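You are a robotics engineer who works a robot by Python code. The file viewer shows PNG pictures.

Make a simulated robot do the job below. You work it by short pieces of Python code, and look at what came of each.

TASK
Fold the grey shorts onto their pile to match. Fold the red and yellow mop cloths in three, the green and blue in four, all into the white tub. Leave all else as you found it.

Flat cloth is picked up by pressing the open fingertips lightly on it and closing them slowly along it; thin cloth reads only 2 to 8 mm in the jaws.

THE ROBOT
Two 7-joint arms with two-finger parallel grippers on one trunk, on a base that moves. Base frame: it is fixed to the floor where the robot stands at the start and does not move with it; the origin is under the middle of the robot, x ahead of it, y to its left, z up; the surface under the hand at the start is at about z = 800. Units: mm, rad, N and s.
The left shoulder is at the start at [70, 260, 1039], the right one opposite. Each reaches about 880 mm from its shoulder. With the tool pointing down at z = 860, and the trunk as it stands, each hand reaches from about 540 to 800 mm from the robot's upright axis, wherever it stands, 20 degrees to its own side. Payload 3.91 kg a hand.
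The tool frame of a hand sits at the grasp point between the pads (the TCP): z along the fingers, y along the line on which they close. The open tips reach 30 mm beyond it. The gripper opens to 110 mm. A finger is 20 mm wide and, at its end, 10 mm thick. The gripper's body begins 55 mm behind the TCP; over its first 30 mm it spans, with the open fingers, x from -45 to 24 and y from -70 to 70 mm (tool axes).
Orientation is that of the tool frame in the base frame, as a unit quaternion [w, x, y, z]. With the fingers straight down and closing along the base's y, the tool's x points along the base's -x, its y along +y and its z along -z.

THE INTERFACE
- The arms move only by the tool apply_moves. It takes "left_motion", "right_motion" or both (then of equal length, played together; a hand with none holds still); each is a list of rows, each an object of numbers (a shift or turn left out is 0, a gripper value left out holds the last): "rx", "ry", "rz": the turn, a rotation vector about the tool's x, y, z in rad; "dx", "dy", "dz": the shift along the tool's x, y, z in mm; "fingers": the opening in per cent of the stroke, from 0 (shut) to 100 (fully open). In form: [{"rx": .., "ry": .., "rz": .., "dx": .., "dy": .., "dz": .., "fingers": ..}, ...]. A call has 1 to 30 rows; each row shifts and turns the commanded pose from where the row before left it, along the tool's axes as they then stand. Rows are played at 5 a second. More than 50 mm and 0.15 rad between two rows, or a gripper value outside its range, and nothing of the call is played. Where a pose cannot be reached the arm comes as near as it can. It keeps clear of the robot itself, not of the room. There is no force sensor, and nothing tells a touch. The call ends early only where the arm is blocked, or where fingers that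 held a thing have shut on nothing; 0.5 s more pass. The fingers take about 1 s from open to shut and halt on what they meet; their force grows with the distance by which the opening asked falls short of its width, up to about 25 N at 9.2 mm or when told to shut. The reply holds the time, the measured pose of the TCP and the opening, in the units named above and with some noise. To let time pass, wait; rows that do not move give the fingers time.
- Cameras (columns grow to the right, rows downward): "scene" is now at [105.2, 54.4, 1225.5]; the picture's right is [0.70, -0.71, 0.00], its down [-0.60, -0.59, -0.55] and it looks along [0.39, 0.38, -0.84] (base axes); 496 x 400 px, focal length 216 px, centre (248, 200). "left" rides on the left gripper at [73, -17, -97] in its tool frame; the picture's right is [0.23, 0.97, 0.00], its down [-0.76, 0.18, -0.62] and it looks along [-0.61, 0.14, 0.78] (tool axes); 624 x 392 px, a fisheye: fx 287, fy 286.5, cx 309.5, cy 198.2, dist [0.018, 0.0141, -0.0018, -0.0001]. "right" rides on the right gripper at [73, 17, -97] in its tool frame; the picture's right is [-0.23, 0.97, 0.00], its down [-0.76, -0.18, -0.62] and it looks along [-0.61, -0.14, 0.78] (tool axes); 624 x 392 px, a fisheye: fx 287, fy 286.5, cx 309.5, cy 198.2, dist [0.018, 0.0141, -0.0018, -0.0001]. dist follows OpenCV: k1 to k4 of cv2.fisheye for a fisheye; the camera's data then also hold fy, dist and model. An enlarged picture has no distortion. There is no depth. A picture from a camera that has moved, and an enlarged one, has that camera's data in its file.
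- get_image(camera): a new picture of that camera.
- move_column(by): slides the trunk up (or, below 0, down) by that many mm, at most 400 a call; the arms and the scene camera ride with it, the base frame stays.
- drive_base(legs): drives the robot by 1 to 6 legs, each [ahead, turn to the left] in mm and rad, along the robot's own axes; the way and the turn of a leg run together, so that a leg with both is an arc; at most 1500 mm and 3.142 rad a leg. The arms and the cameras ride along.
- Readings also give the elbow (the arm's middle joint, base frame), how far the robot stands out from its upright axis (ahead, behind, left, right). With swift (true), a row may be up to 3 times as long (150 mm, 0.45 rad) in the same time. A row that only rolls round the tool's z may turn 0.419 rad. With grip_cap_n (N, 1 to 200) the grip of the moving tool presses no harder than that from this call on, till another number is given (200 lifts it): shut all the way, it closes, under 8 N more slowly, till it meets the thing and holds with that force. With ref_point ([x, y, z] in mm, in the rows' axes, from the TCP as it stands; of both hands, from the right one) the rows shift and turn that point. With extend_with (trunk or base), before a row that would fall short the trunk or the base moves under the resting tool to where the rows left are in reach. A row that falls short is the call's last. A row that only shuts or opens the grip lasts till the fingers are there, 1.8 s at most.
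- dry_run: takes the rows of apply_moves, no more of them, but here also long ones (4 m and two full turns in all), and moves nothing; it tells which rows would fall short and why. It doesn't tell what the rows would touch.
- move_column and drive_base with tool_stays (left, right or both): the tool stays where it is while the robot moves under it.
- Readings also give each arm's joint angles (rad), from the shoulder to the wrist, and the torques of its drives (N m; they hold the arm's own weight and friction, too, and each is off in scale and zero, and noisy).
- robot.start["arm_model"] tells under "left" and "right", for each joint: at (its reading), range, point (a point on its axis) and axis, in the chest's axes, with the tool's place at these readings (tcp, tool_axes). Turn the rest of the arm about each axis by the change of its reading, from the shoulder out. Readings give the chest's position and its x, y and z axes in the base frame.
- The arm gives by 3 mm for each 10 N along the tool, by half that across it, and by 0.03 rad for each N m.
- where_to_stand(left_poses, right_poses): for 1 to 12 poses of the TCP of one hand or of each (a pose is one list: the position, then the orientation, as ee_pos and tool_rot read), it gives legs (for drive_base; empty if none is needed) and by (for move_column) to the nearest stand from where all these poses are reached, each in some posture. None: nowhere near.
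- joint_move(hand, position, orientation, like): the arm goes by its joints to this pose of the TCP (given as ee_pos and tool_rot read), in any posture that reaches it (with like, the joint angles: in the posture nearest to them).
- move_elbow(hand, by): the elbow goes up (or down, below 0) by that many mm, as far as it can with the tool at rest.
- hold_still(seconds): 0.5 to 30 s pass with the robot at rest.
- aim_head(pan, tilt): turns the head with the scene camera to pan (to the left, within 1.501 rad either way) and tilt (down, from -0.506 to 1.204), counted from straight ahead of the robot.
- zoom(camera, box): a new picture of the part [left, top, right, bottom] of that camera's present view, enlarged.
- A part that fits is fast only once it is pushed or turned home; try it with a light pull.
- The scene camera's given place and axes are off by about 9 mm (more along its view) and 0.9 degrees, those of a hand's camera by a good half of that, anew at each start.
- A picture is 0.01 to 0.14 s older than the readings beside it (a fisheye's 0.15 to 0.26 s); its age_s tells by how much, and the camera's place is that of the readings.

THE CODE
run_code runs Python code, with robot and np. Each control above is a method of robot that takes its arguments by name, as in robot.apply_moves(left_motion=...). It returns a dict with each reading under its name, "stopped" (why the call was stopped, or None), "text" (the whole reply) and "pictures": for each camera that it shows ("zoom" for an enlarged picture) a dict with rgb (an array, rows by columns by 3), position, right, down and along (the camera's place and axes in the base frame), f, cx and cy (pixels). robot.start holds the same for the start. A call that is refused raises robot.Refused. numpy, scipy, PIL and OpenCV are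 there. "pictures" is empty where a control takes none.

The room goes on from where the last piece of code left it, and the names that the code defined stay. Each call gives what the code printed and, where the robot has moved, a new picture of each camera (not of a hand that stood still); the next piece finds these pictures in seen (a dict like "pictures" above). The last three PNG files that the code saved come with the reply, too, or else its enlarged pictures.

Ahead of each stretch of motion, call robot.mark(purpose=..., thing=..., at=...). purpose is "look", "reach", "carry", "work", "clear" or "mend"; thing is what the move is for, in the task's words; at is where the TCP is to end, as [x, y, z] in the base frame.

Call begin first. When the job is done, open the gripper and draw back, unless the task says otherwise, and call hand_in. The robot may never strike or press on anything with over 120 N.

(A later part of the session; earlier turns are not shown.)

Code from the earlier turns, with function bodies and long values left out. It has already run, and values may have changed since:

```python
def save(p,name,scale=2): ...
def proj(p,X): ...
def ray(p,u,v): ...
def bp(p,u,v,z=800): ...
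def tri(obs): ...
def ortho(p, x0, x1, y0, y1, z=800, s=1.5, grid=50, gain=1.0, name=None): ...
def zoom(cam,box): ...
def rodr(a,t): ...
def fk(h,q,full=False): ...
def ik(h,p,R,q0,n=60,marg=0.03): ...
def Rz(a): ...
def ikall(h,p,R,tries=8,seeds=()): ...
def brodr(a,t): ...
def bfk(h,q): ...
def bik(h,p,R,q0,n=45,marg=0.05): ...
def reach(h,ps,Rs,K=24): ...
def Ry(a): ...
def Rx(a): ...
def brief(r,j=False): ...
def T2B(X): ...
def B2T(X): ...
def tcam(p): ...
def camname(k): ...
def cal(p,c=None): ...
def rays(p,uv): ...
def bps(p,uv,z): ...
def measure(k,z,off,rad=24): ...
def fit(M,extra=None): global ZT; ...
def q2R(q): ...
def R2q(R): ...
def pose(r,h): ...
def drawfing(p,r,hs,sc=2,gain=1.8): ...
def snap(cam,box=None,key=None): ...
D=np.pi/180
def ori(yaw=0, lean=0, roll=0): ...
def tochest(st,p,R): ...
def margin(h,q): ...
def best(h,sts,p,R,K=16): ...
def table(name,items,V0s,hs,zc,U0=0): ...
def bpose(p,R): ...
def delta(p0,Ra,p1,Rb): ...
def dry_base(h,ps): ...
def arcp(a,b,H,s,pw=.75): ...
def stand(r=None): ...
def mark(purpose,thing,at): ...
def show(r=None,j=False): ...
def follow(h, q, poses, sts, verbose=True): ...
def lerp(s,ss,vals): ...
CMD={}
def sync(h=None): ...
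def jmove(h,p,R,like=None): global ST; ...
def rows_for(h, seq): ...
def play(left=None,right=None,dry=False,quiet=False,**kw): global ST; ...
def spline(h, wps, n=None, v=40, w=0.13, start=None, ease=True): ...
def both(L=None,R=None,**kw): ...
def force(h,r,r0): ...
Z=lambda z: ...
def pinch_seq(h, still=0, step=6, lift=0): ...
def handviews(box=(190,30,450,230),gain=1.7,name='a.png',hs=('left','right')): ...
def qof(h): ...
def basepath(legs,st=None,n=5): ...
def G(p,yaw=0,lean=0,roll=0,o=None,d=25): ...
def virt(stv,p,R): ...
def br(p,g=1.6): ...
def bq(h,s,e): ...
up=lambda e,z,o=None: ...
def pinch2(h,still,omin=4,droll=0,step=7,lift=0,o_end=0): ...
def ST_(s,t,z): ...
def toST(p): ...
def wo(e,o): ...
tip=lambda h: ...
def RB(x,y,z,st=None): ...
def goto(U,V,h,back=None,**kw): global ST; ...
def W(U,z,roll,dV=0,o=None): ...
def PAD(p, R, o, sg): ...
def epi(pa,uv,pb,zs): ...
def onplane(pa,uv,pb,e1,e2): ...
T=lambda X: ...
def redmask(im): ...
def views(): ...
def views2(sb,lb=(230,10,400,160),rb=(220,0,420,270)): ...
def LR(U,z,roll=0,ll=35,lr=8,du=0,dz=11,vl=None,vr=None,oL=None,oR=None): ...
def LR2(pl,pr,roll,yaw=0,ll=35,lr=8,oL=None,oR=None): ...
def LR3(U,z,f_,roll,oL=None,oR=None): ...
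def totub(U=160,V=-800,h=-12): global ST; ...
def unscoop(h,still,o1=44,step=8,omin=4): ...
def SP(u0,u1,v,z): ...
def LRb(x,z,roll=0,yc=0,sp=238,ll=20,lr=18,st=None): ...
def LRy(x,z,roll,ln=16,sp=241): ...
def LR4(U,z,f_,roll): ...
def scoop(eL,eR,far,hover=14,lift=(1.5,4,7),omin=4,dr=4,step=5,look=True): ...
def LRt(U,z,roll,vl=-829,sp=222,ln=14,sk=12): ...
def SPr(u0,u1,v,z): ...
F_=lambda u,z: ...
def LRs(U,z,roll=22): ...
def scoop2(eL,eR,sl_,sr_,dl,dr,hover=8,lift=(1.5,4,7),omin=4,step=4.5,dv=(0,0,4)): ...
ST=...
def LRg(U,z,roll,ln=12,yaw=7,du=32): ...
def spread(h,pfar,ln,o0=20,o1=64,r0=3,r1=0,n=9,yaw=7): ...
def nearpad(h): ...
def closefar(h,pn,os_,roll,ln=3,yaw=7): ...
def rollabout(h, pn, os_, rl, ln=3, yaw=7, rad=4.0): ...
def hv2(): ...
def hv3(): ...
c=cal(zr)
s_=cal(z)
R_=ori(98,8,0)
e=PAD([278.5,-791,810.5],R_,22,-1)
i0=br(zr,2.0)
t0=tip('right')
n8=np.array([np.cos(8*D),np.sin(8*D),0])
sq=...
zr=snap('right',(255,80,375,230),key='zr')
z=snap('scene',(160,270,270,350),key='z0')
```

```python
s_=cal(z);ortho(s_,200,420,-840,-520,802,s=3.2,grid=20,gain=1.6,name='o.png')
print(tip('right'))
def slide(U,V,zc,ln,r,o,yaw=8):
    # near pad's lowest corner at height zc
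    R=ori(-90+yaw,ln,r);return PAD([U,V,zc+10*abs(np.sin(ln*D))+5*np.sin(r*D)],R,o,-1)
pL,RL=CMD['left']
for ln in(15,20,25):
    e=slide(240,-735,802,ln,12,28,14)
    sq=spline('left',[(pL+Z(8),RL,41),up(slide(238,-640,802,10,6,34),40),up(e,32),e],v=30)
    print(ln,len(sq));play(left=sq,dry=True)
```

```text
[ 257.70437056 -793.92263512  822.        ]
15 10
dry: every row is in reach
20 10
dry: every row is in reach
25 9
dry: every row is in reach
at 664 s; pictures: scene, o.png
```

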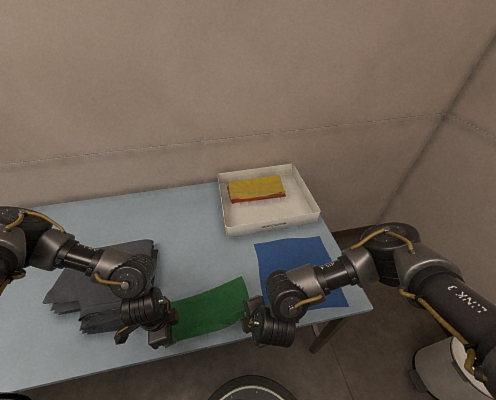

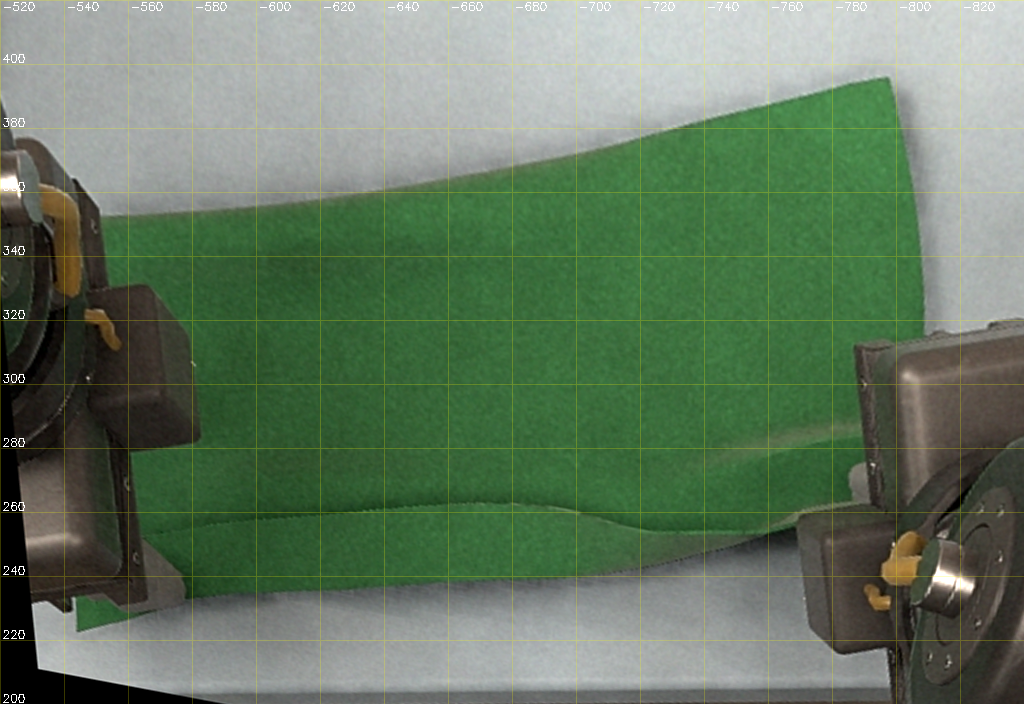

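```python
e=slide(239,-724,802,15,12,28,9)
sq=spline('left',[(pL+Z(8),RL,41),up(slide(238,-630,802,9,6,34),36),up(e,27)],v=34)
play(left=sq,quiet=True);show()
zl=snap('left',(230,30,430,260),key='zl');save(br(zl,2.0),'a.png',1.5)
z=snap('scene',(160,270,270,350),key='z0');save(br(z,1.6),'c.png',1.5)
ortho(cal(zl),200,330,-800,-640,802,s=5,grid=20,gain=2,name='o.png');
```

```text
t 665.6 stopped: None stand [ -95.2 -731.3  -16.3 1340.8]
  left [ 245.6 -715.5  863.6] yaw,lean,roll [-81.2  15.   12. ] open 27.1 elbow [ 388. -528. 1181.]
  right [ 246.6 -799.8  848.9] yaw,lean,roll [ 97.8   8.2 -25.9] open 1.9 elbow [  217. -1090.  1154.]
at 666 s; pictures: scene, left, a.png, c.png, o.png
```

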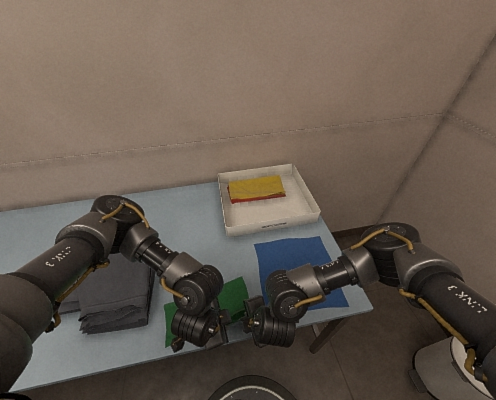

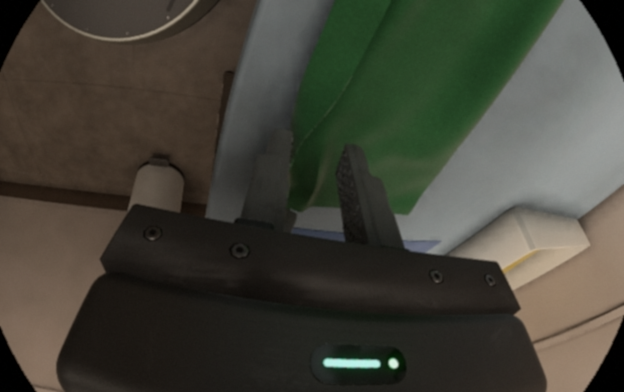

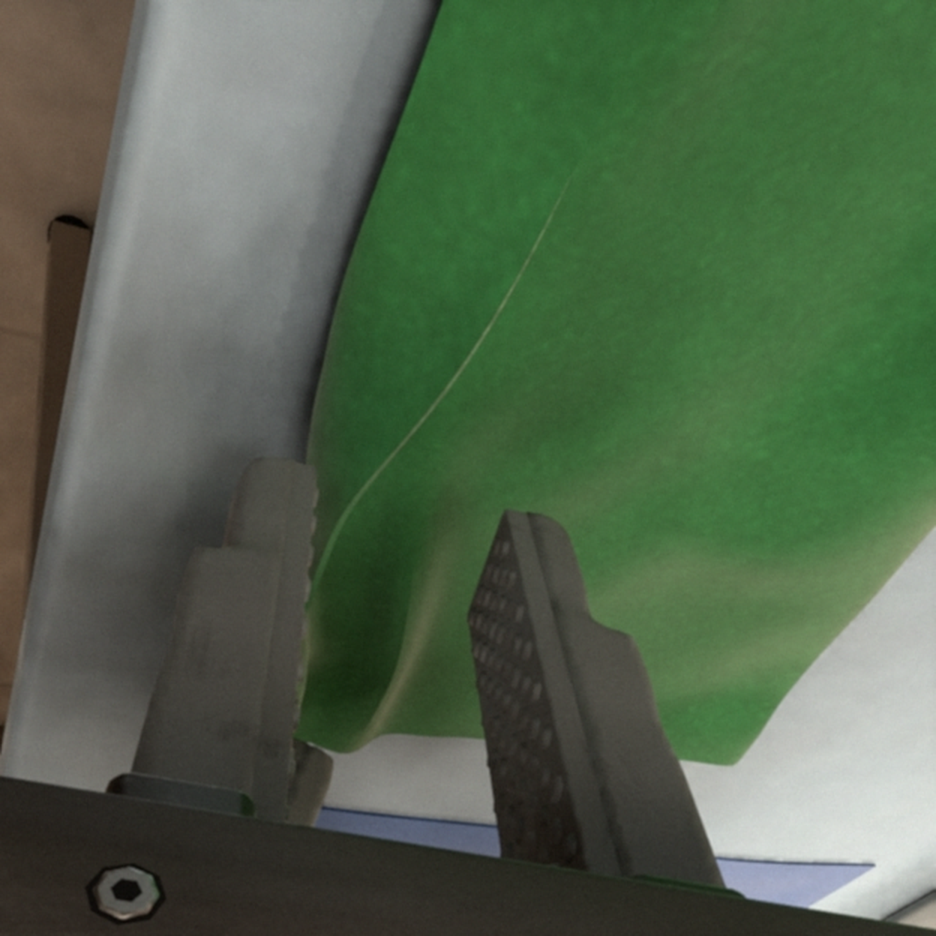

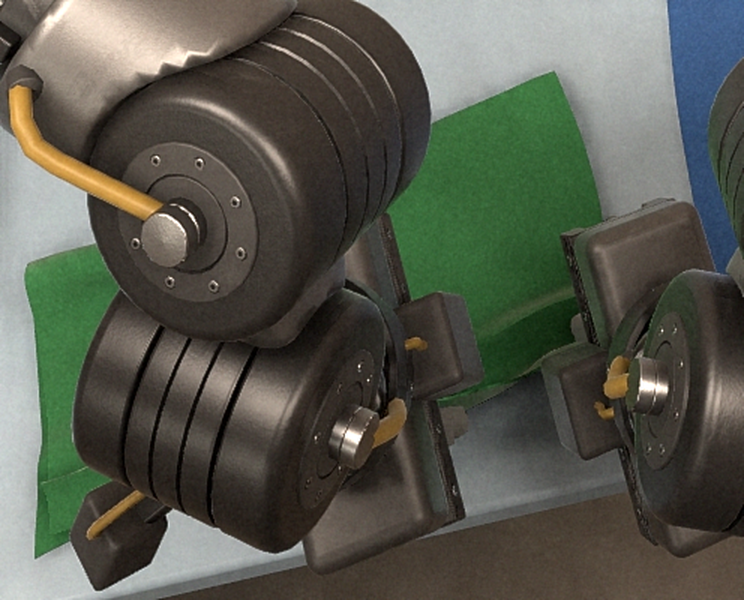

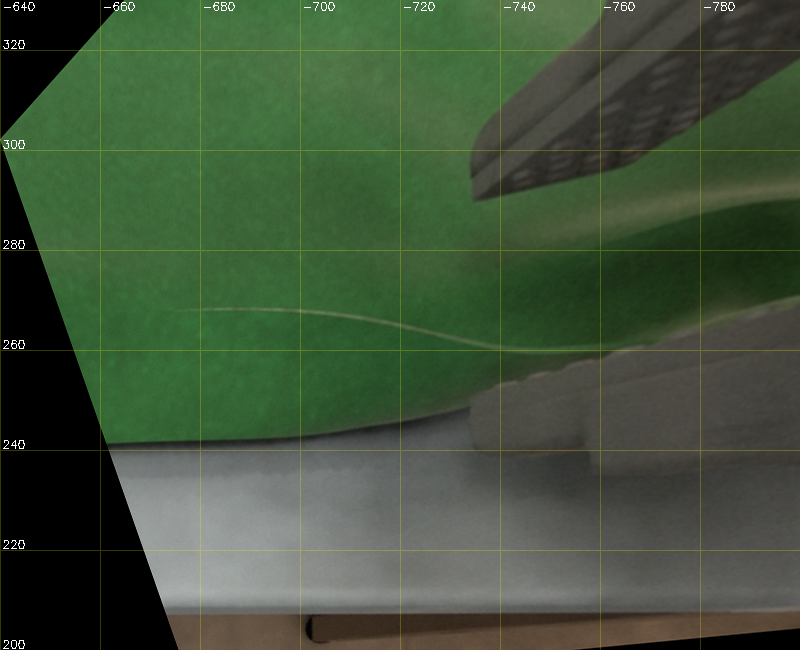

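```python
e=slide(238,-724,803,15,12,27,9)
sq=spline('left',[e],v=8)
sq+=[slide(U,-724,803,15,r,o,9) for U,r,o in((239.5,13,22),(241,14,17),(241.5,15,12.5),(241.5,16,9))]
play(left=sq,quiet=True);show()
zl=snap('left',(230,30,400,240),key='zl');save(br(zl,2.2),'a.png',1.5)
```

```text
t 668.1 stopped: None stand [ -95.1 -731.2  -16.3 1340.9]
  left [ 237.5 -716.6  836.8] yaw,lean,roll [-81.1  14.9  16. ] open 7.9 elbow [ 371. -541. 1150.]
  right [ 246.6 -799.7  848.8] yaw,lean,roll [ 97.8   8.2 -25.9] open 1.9 elbow [  217. -1090.  1154.]
at 668 s; pictures: scene, left, a.png
```

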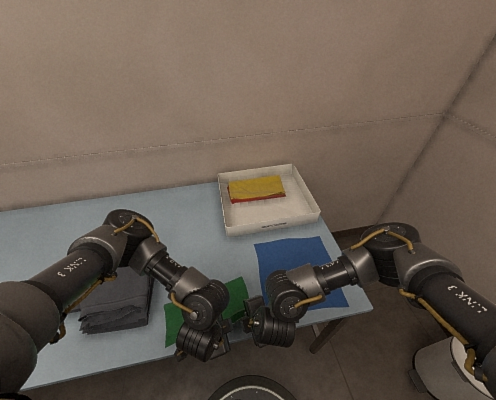

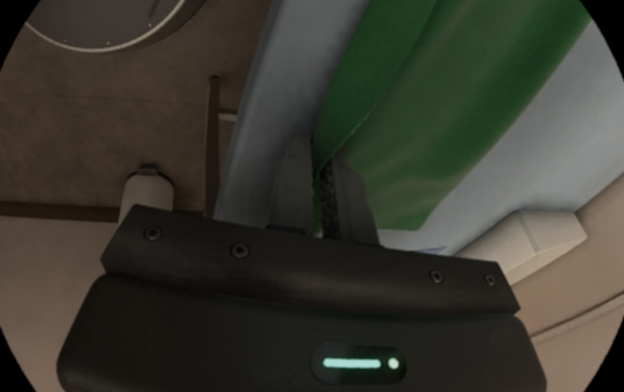

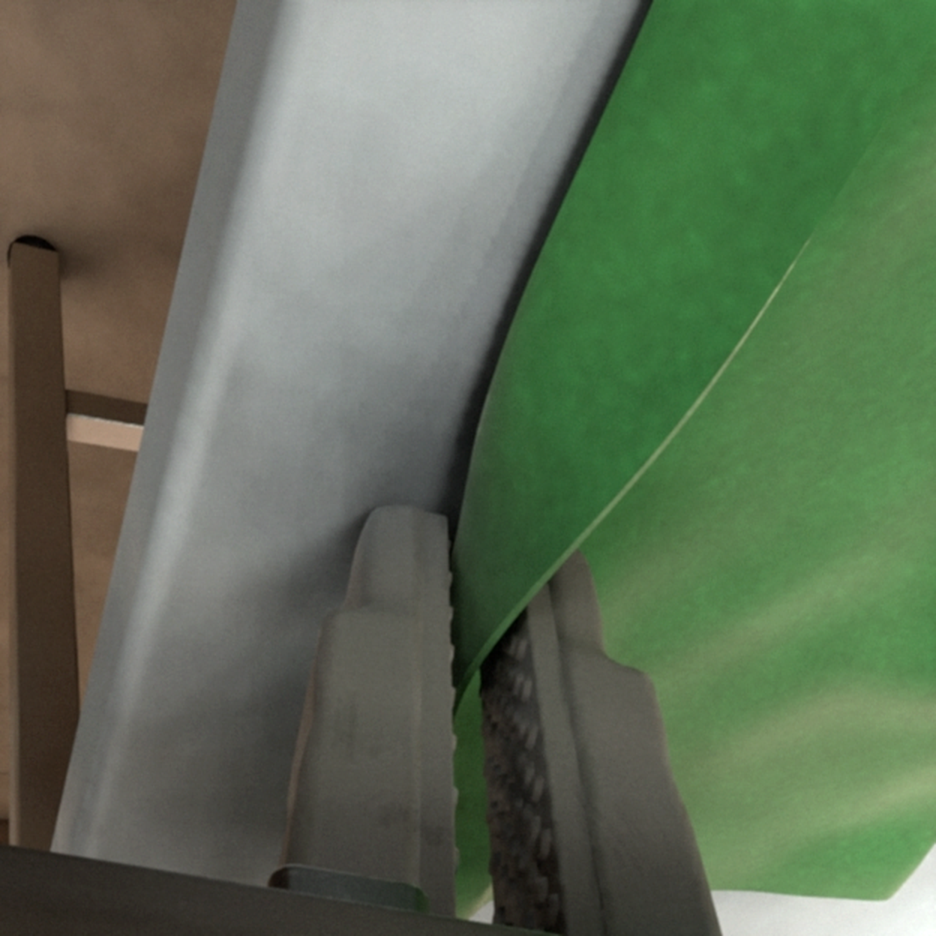

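```python
sq=spline('left',[slide(239,-702,803,8,16,9,7)[:2]+(None,),slide(237.5,-675,803,1,16,9,5)[:2]+(None,)],v=8,w=.06)
if play(left=sq,dry=True):play(left=sq,quiet=True);show()
zl=snap('left',(230,30,400,240),key='zl');save(br(zl,2.2),'a.png',1.5)
z=snap('scene',(160,270,270,350),key='z0');save(br(z,1.6),'c.png',1.5)
```

```text
dry: every row is in reach
t 669.9 stopped: None stand [ -95.  -731.2  -16.3 1341. ]
  left [ 233.7 -675.7  834.9] yaw,lean,roll [-84.9   1.3  15.9] open 8.4 elbow [ 373. -617. 1189.]
  right [ 246.6 -799.7  848.8] yaw,lean,roll [ 97.8   8.2 -25.9] open 1.9 elbow [  217. -1090.  1154.]
at 670 s; pictures: scene, left, a.png, c.png
```

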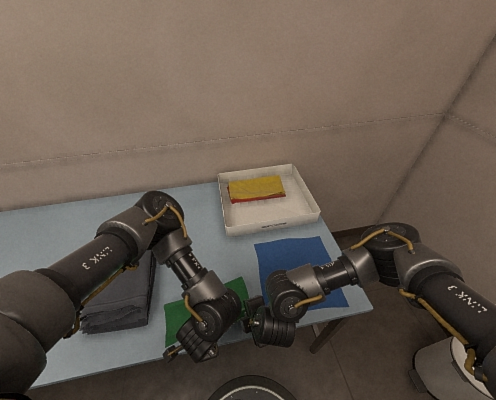

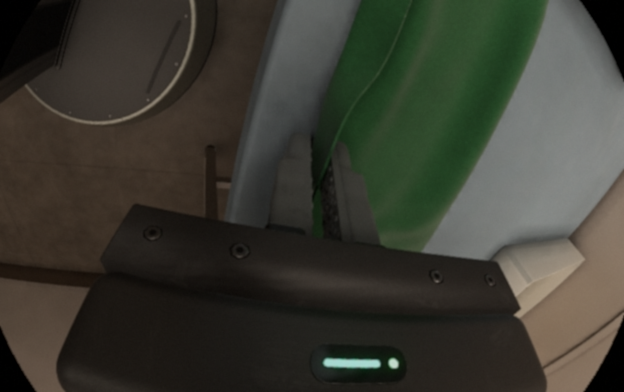

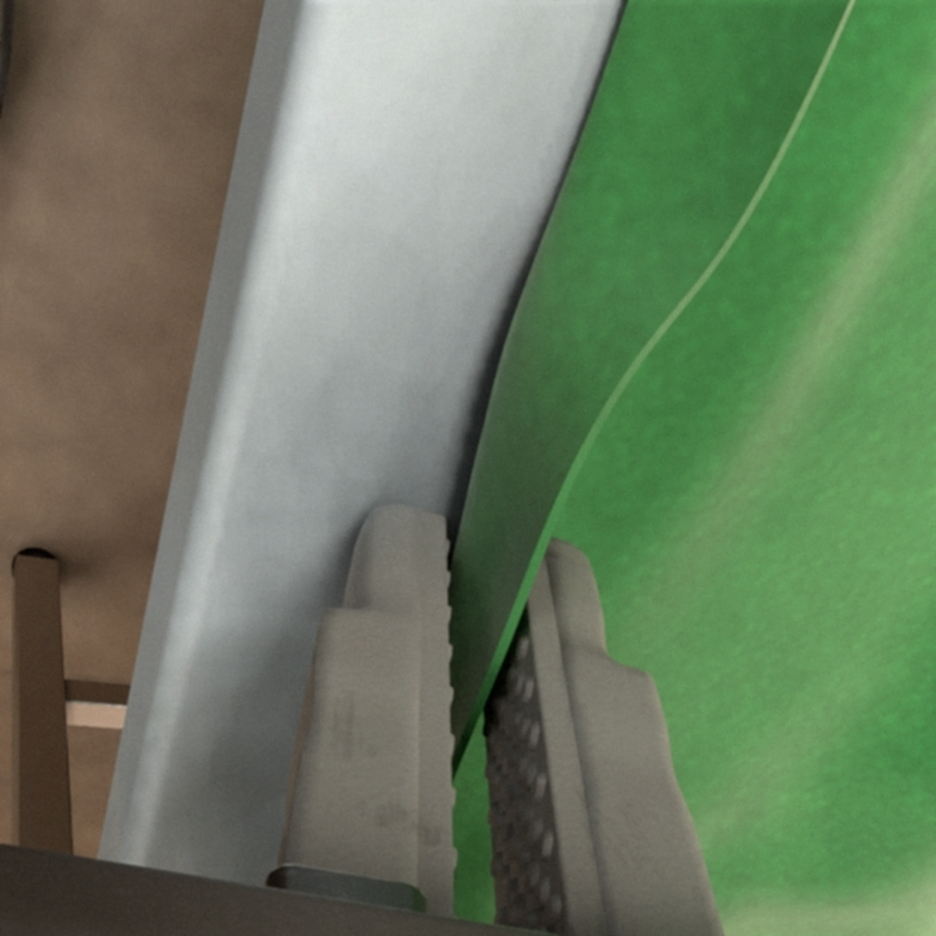

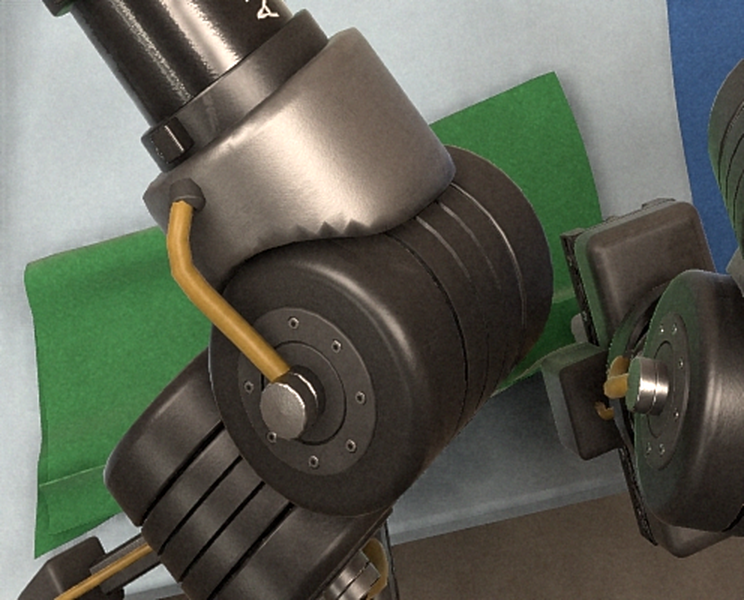

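```python
sq=spline('left',[slide(236,-635,803.3,1,16,9,3)[:2]+(None,),slide(234.5,-595,804.3,2,16,9,2)[:2]+(None,),slide(234,-572,804.8,3,16,9,2)[:2]+(None,)],v=10,w=.06)
if play(left=sq,dry=True):play(left=sq,quiet=True);show()
zl=snap('left',(230,30,400,240),key='zl');save(br(zl,2.2),'a.png',1.5)
z=snap('scene',(160,270,270,350),key='z0');save(br(z,1.6),'c.png',1.5)
```

```text
dry: every row is in reach
t 673.3 stopped: None stand [ -95.2 -731.5  -16.3 1342.1]
  left [ 230.2 -570.9  836.4] yaw,lean,roll [-88.1   2.8  16.1] open 8.4 elbow [ 382. -468. 1170.]
  right [ 246.5 -799.9  848.9] yaw,lean,roll [ 97.8   8.2 -25.9] open 1.9 elbow [  216. -1090.  1155.]
at 673 s; pictures: scene, left, a.png, c.png
```

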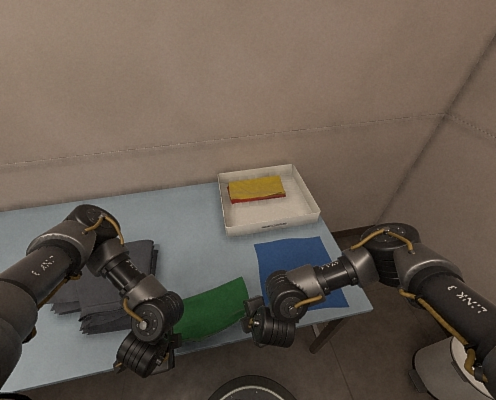

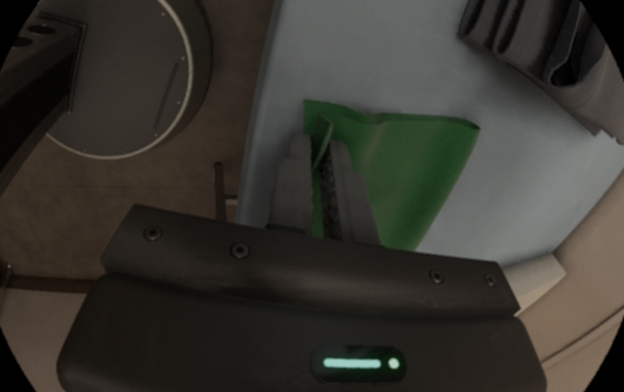

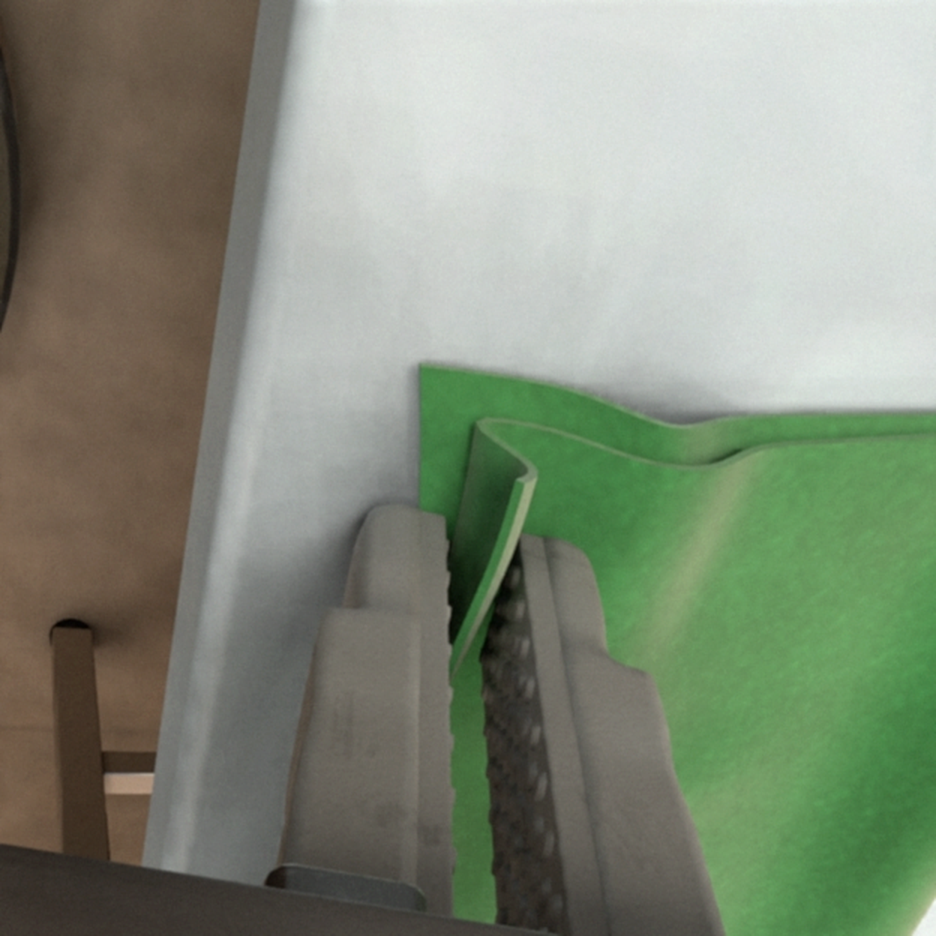

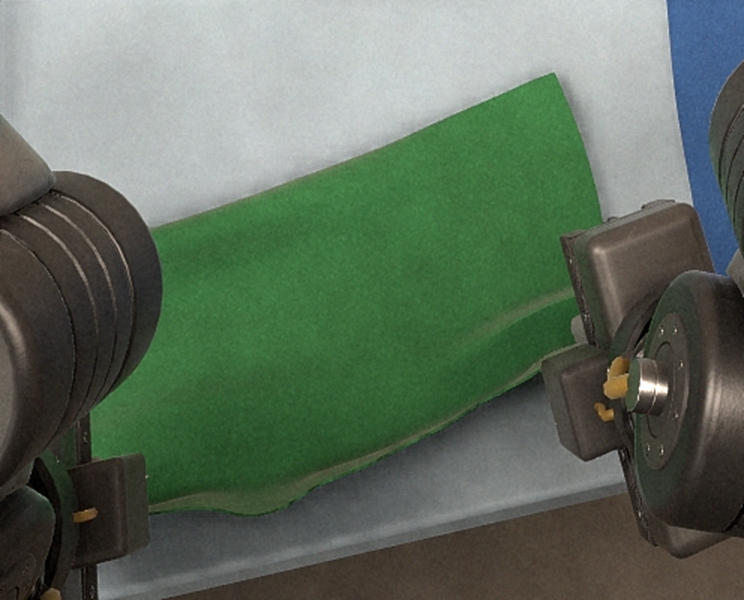

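```python
p,R_=CMD['left'];pf=p+30*R_[:,2]+4.5*R_[:,1]
sq=[PAD(pf+Z(1.5)-R_[:,1]*.5,R_,5.5,1),PAD(pf+Z(2.5)-R_[:,1]*1.5,R_,2,1)[:2]+(0,)];sq+=[sq[-1]]*2
play(left=sq,quiet=True);show()
zl=snap('left',(250,70,380,220),key='zl');save(br(zl,2.2),'a.png',1.2)
z=snap('scene',(160,270,270,350),key='z0');s_=cal(z);ortho(s_,200,420,-840,-520,802,s=3.2,grid=20,gain=1.6,name='o.png')
print(tip('left'),tip('right'),np.linalg.norm(tip('left')-tip('right')))
```

```text
t 674.2 stopped: None stand [ -95.2 -731.1  -16.3 1342. ]
  left [ 231.8 -570.3  840.3] yaw,lean,roll [-88.1   2.8  16.1] open 1.9 elbow [ 383. -470. 1173.]
  right [ 246.6 -799.7  848.9] yaw,lean,roll [ 97.8   8.2 -25.9] open 1.9 elbow [  216. -1090.  1155.]
[ 240.24439479 -571.78194093  810.99318915] [ 257.70437056 -793.92263512  822.        ] 223.097486885339
at 674 s; pictures: scene, left, a.png, o.png
```

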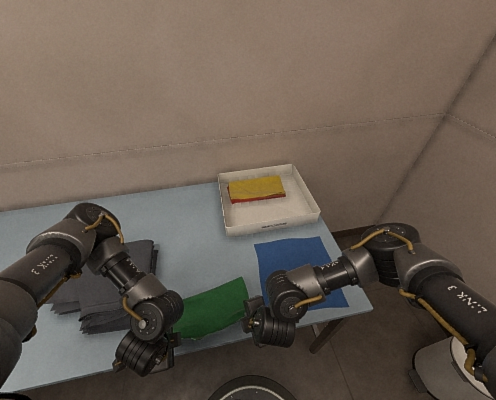

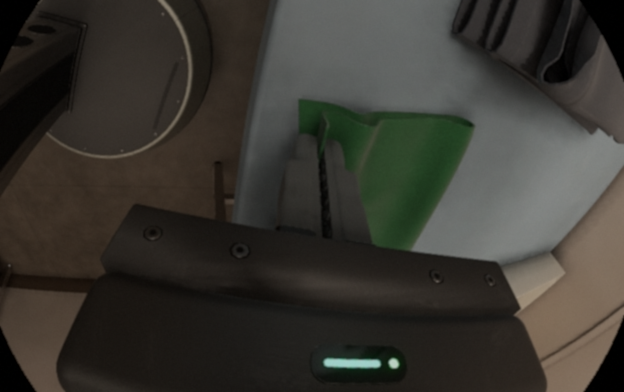

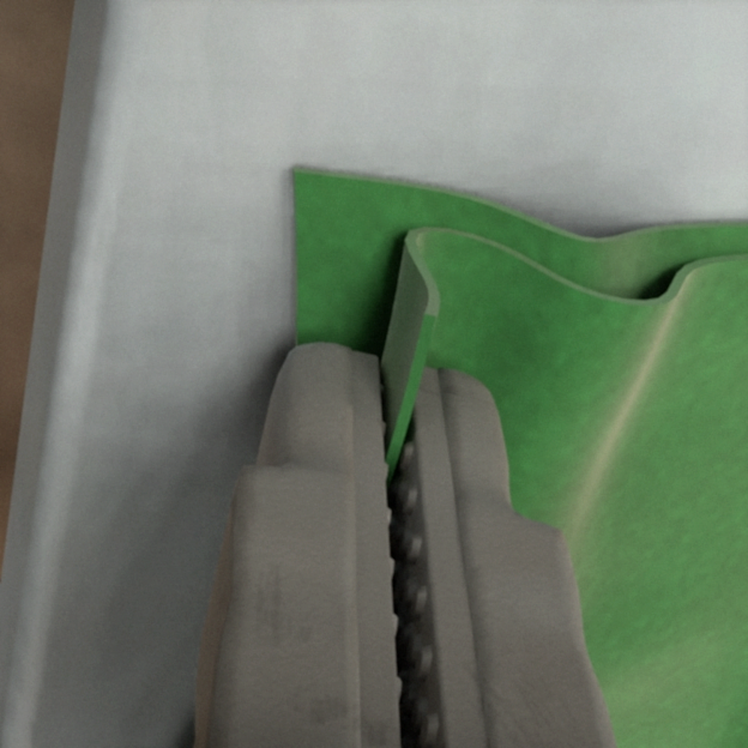

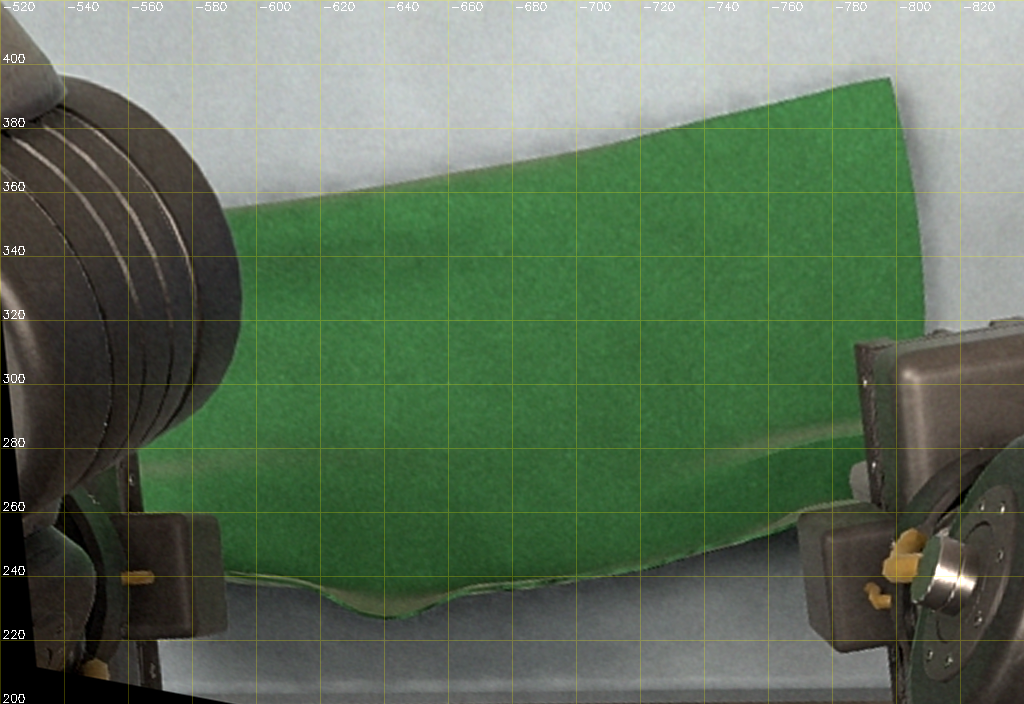

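```python
psi=-3.;cG=np.array([286,-668,0.]);
def EG(s,z,roll,dirdeg=-90,span=235,psi_=None,c_=None,ll=4,lr=7,db=9,off=-4):
    ps=psi if psi_ is None else psi_;c=cG if c_ is None else c_
    n=np.array([np.cos(ps*D),np.sin(ps*D),0]);t=np.array([-n[1],n[0],0])
    p=c+n*s+Z(z);d=n*np.cos(dirdeg*D)+Z(np.sin(dirdeg*D))
    return LR2(p+t*(span/2+off)+d*db,p+t*(off-span/2),roll,yaw=ps,ll=ll,lr=lr)
def path(ws,**kw):
    return both([w[0] for w in ws],[w[1] for w in ws],**kw)
for rtop in(25,35,45):
    wsA=[EG(5,868,20,-50,230,3),EG(72,932,22,-85,233,0),EG(58,1000,(22+rtop)/2,-90,235),EG(28,1054,rtop,-90,235)]
    wsB=[EG(85,995,rtop,-90),EG(138,940,20,-90),EG(72,874,20,-45),EG(10,815,20,-10)]
    sq=path(wsA+wsB,v=30);print(rtop,len(sq['left']));play(**sq,dry=True)
```

```text
25 24
dry: left hand would fall short: row 9, 10, 11 (row 9: joint 3, 4 at its end (1 is at the shoulder); short by 27.0 mm and 0.017 rad; another posture of the arm reaches the last pose; with extend_with the robot looks for a place from which the rows are in reach)
35 24
dry: left hand would fall short: row 8, 9, 10, 11 (row 8: joint 3, 4 at its end (1 is at the shoulder); short by 8.0 mm and 0.017 rad; another posture of the arm reaches the last pose; with extend_with the robot looks for a place from which the rows are in reach)
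45 25
dry: left hand would fall short: row 8, 9, 10, 11 (row 8: joint 3, 4 at its end (1 is at the shoulder); short by 10.0 mm and 0.035 rad; another posture of the arm reaches the last pose; with extend_with the robot looks for a place from which the rows are in reach)
right hand would fall short: row 11 (row 11: joint 2, 5 at its end (1 is at the shoulder); short by 8.0 mm and 0.052 rad; another posture of the arm reaches the last pose; with extend_with the robot looks for a place from which the rows are in reach)
at 674 s; pictures: scene
```

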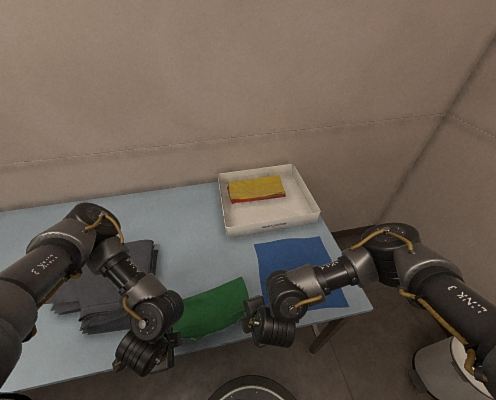

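```python
for cu,rtop in((325,25),(340,25),(340,33)):
    cG=np.array([cu,-668,0.]);d0=cu-286
    wsA=[EG(5-d0,868,20,-50,230,3),EG(80-d0,932,22,-85,233,0),EG(45,1000,(22+rtop)/2,-90,235),EG(28,1054,rtop,-90,235)]
    wsB=[EG(85,995,rtop,-90),EG(138,940,20,-90),EG(72,874,24,-45),EG(10,815,28,-10)]
    sq=path(wsA+wsB,v=30);print(cu,rtop,len(sq['left']));play(**sq,dry=True)
st=stand()
for cu in(325,340):
    print(cu,'L',bq('left',st,G([cu+112,-800,802],-183,8,0,d=30)),'R',bq('right',st,G([cu+15,-795,802],-3,20,0,d=30)))
```

```text
325 25 24
dry: left hand would fall short: row 10, 11 (row 10: joint 3, 4 at its end (1 is at the shoulder); short by 28.0 mm and 0.017 rad; another posture of the arm reaches the last pose; with extend_with the robot looks for a place from which the rows are in reach)
340 25 25
dry: left hand would fall short: row 11, 12 (row 11: joint 3, 4 at its end (1 is at the shoulder); short by 24.0 mm and 0.017 rad; another posture of the arm reaches the last pose; with extend_with the robot looks for a place from which the rows are in reach)
340 33 25
dry: left hand would fall short: row 10, 11, 12 (row 10: joint 3, 4 at its end (1 is at the shoulder); short by 9.0 mm and 0.017 rad; another posture of the arm reaches the last pose; with extend_with the robot looks for a place from which the rows are in reach)
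325 L (0.23, [1.18, 0.03, -1.77, 0.87, -1.22, -0.04, -0.49]) R (0.17, [0.34, -0.03, -0.98, 1.54, -0.36, -1.49, 1.12])
340 L (0.19, [1.23, -0.01, -1.93, 0.81, -1.15, 0.11, -0.47]) R (0.15, [0.38, -0.05, -0.95, 1.47, -0.5, -1.46, 1.23])
at 674 s; pictures: scene
```

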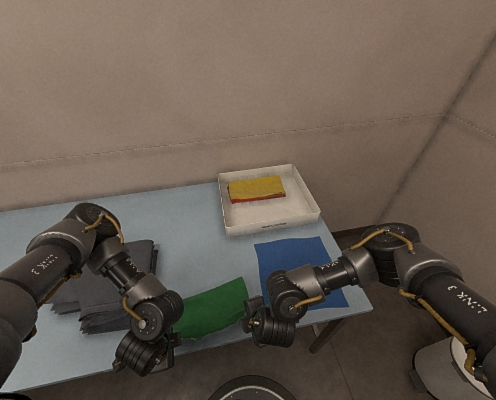

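```python
cG=np.array([322,-668,0.])
wsA=[EG(-32,868,20,-50,229,3),EG(38,932,24,-85,232,0),EG(112,962,30,-95,234),EG(172,965,34,-100,234)]
sq=path(wsA,v=22)
mark('work','green mop cloth',wsA[-1][1][0])
if play(**sq,dry=True):play(**sq,quiet=True);show()
z=snap('scene',(140,220,300,350),key='z0');s_=cal(z);ortho(s_,200,520,-860,-480,801,s=2.6,grid=20,gain=1.6,name='o.png');save(br(z,1.6),'c.png',1.5)
handviews((200,0,440,240),1.8,'a.png')
```

```text
dry: every row is in reach
t 678.2 stopped: None stand [ -94.9 -730.8  -16.3 1341.7]
  left [ 482.1 -561.1  980.8] yaw,lean,roll [-93.    4.   34.1] open 1.9 elbow [ 372. -312. 1311.]
  right [ 472.4 -799.4  989.9] yaw,lean,roll [ 87.    7.2 -34.1] open 1.9 elbow [  269. -1053.  1274.]
at 678 s; pictures: scene, right, left, o.png, c.png, a.png
```

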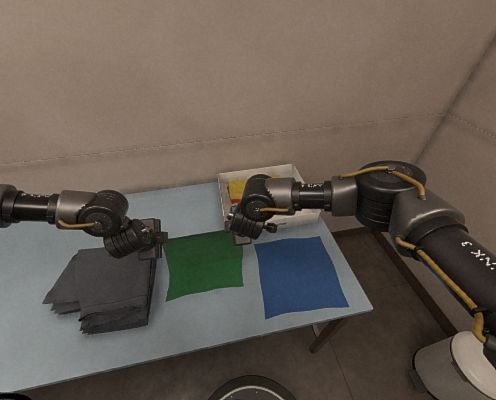

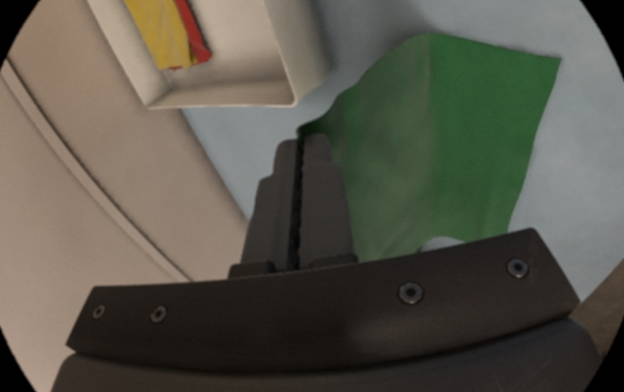

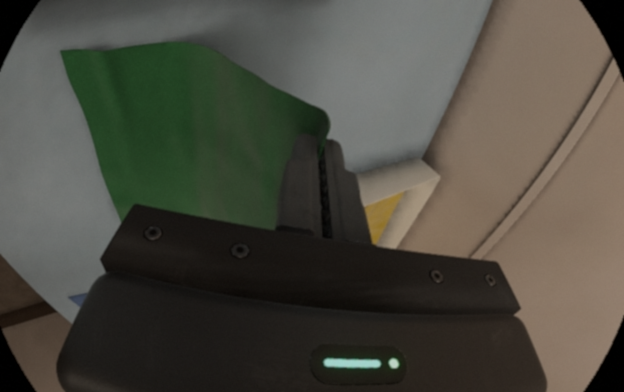

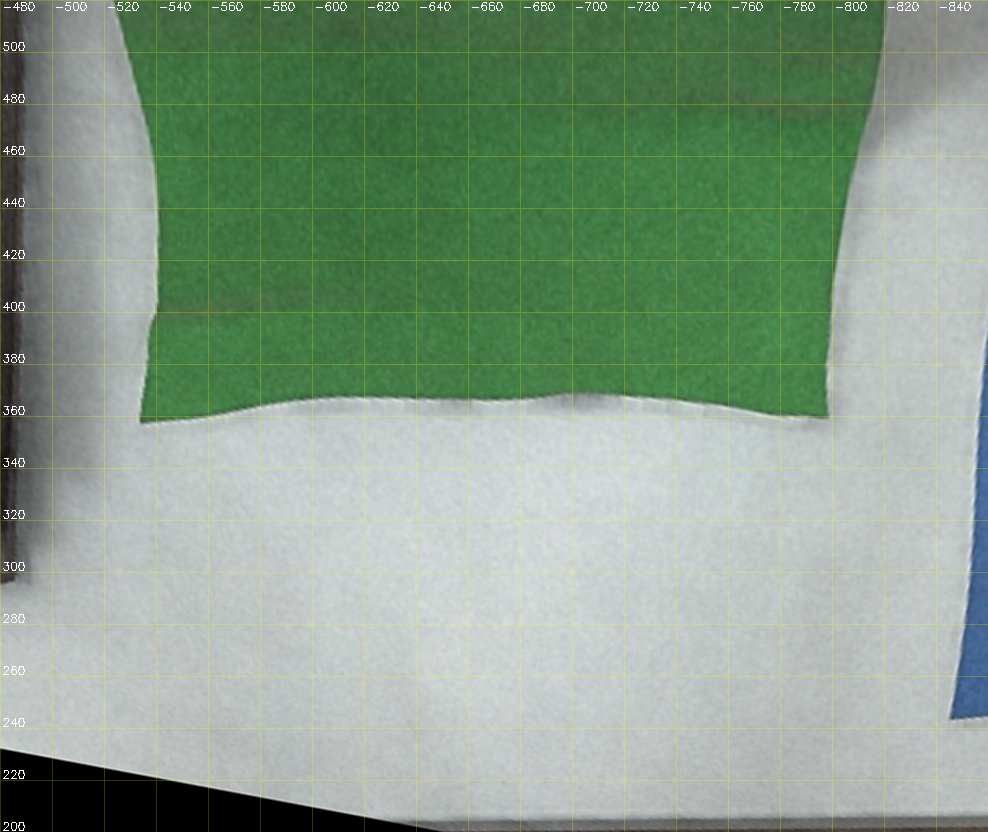

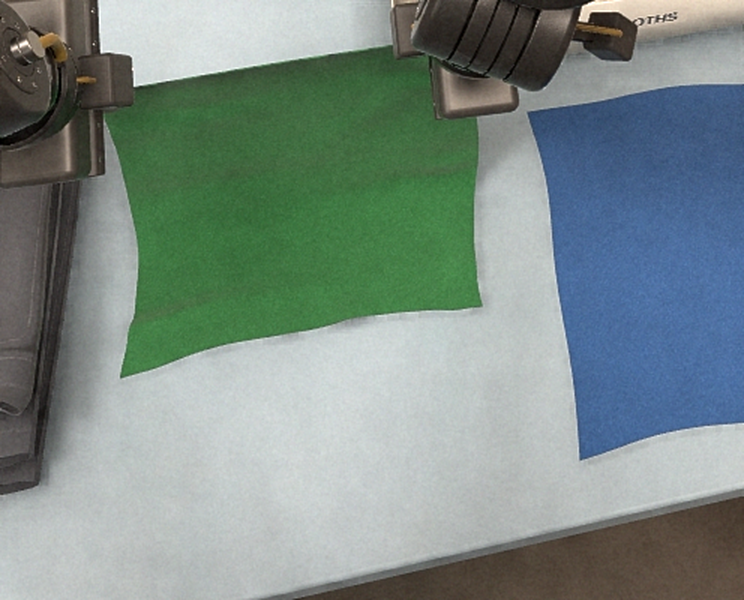

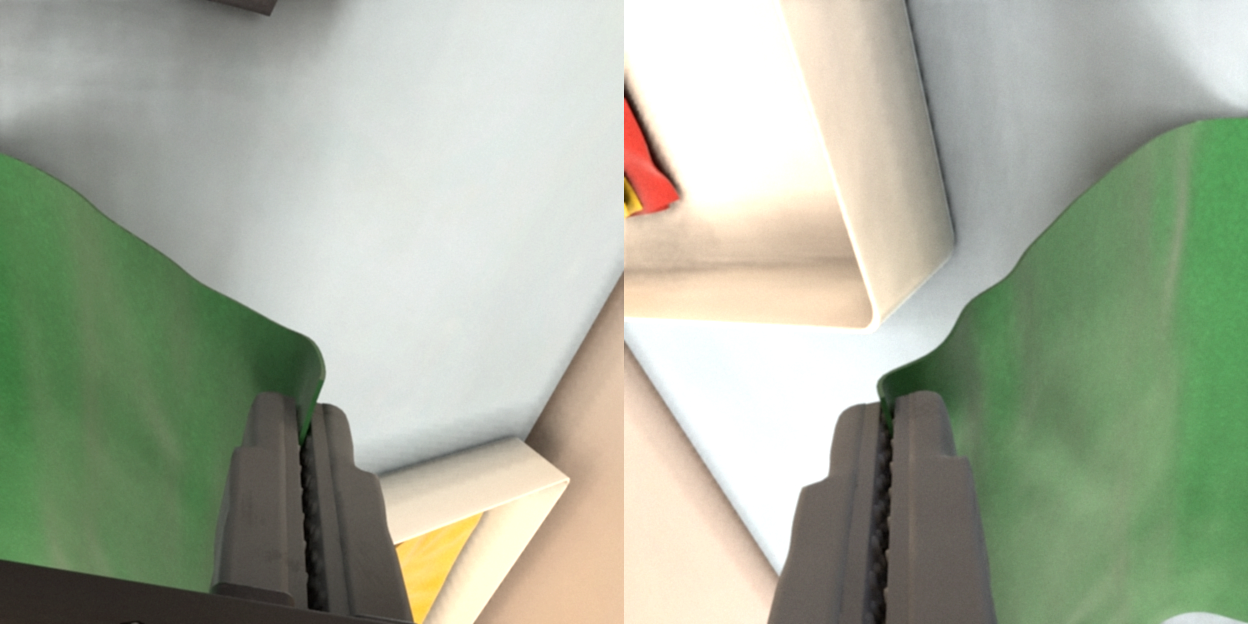

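```python
cG=np.array([359,-666,0.]);psi=0.4
for rl in(45,38,30):
    wsB=[EG(143,944,34,-92,234),EG(92,892,(34+rl)/2,-60,234),EG(46,848,rl,-35,234)]
    sq=path(wsB+[EG(6,808,rl,0,234)],v=18);print(rl)
    if play(**sq,dry=True):break
play(**path(wsB,v=20),quiet=True);show()
z=snap('scene',(140,220,300,350),key='z0');s_=cal(z);ortho(s_,300,560,-860,-480,801,s=2.6,grid=20,gain=1.6,name='o.png')
zl=snap('left',(180,0,480,240),key='zl');zr=snap('right',(140,0,440,240),key='zr');save(np.concatenate([br(zl,1.8),br(zr,1.6)],1),'a.png',1.2)
```

```text
45
dry: every row is in reach
t 681.7 stopped: None stand [ -95.1 -731.4  -16.3 1341.1]
  left [ 390.3 -551.   863.7] yaw,lean,roll [-89.6   3.7  45.1] open 1.9 elbow [ 341. -356. 1153.]
  right [ 385.7 -790.   869.6] yaw,lean,roll [ 90.6   6.9 -45. ] open 1.9 elbow [  244. -1054.  1193.]
at 682 s; pictures: scene, right, left, o.png, a.png
```

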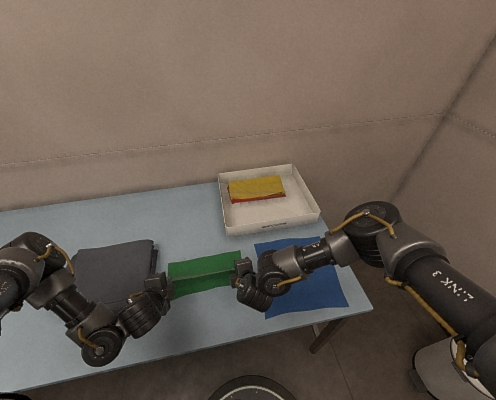

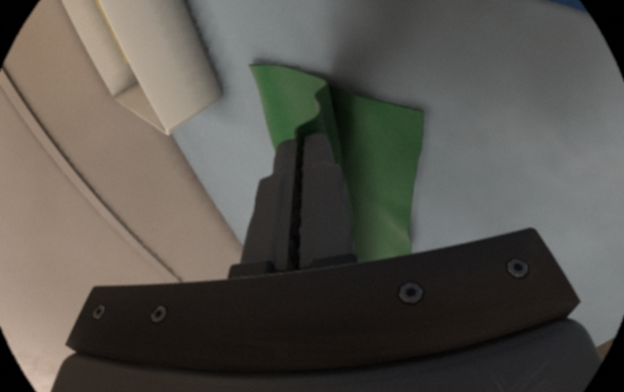

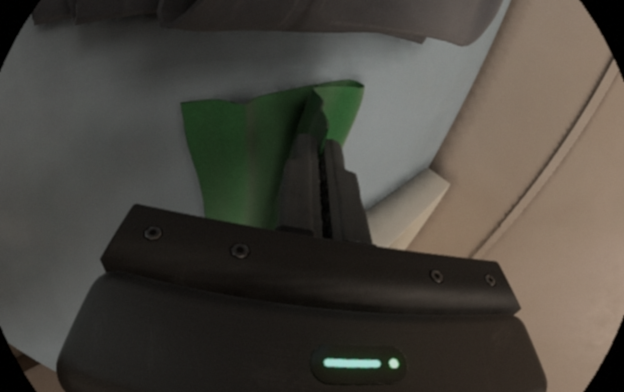

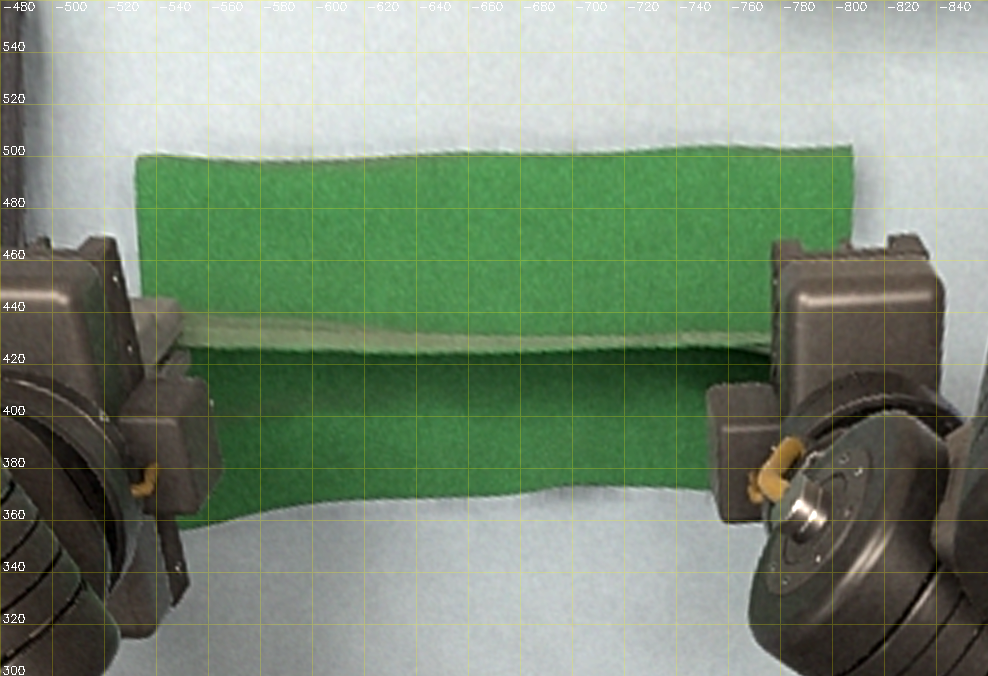

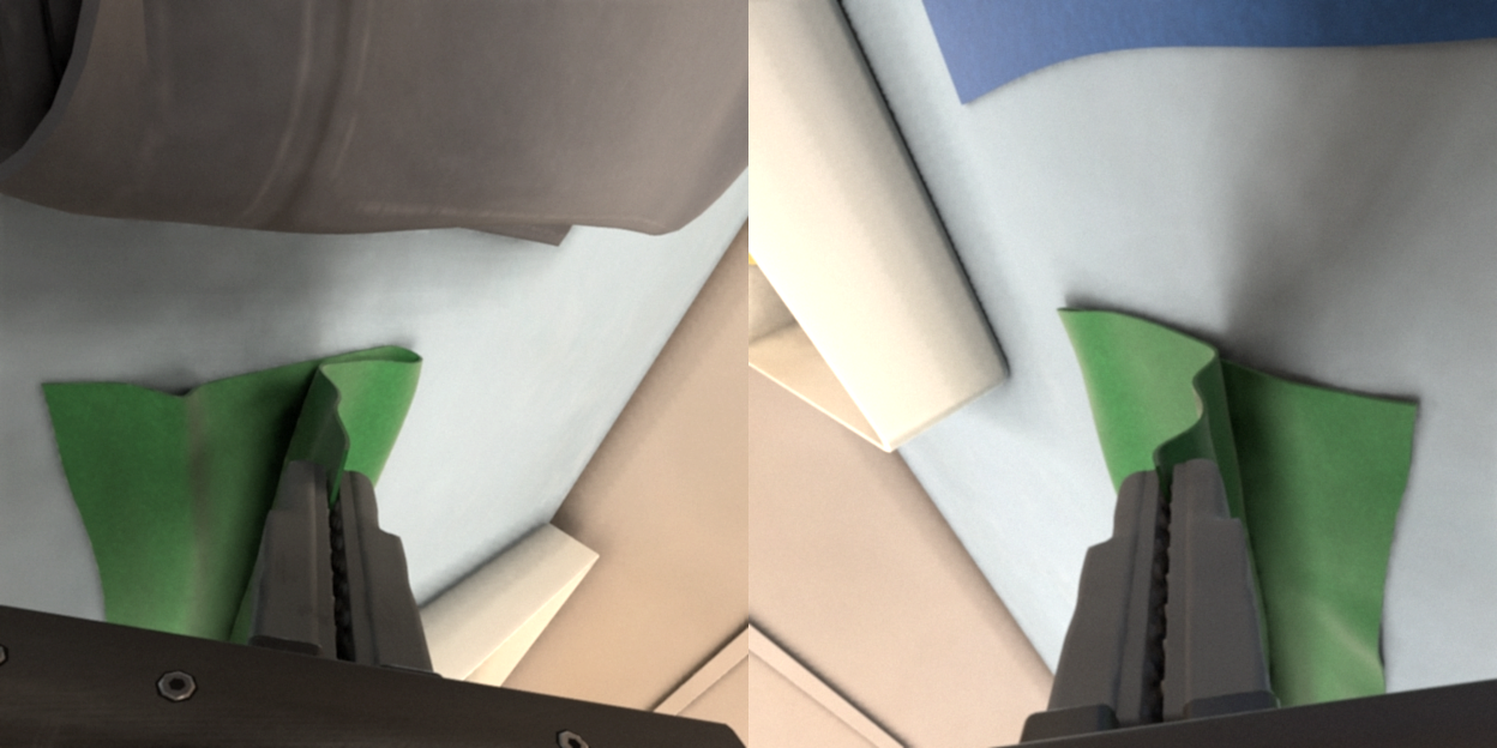

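```python
a=bp(cal(zl),42/1.2,383/1.2,801);b=bp(cal(zr),1419/1.2-624,401/1.2,801);print(np.round(a,1),np.round(b,1))
print(np.round(bp(cal(zl),421/1.2,358/1.2,806),1),np.round(bp(cal(zr),1058/1.2-624,309/1.2,806),1))
wsC=[EG(24,826,45,-20,234),EG(8,810,45,0,234)]
play(**path(wsC,v=10),quiet=True);show()
zl=snap('left',(210,30,450,220),key='zl');zr=snap('right',(170,30,410,220),key='zr');save(np.concatenate([br(zl,1.8),br(zr,1.6)],1),'a.png',1.2)
z=snap('scene',(140,220,300,350),key='z0');s_=cal(z);ortho(s_,300,560,-860,-480,801,s=2.6,grid=20,gain=1.6,name='o.png');
```

```text
[ 357.9 -530.4  801. ] [ 371.5 -795.4  801. ]
[ 500.5 -532.6  806. ] [ 503.7 -806.1  806. ]
t 683.8 stopped: None stand [ -95.3 -731.4  -16.3 1340.8]
  left [ 354.6 -550.6  831.9] yaw,lean,roll [-89.7   3.9  45. ] open 1.9 elbow [ 255. -315. 1085.]
  right [ 347.3 -790.7  832.1] yaw,lean,roll [ 90.6   7.  -45. ] open 1.9 elbow [  237. -1043.  1173.]
at 684 s; pictures: scene, right, left, a.png, o.png
```

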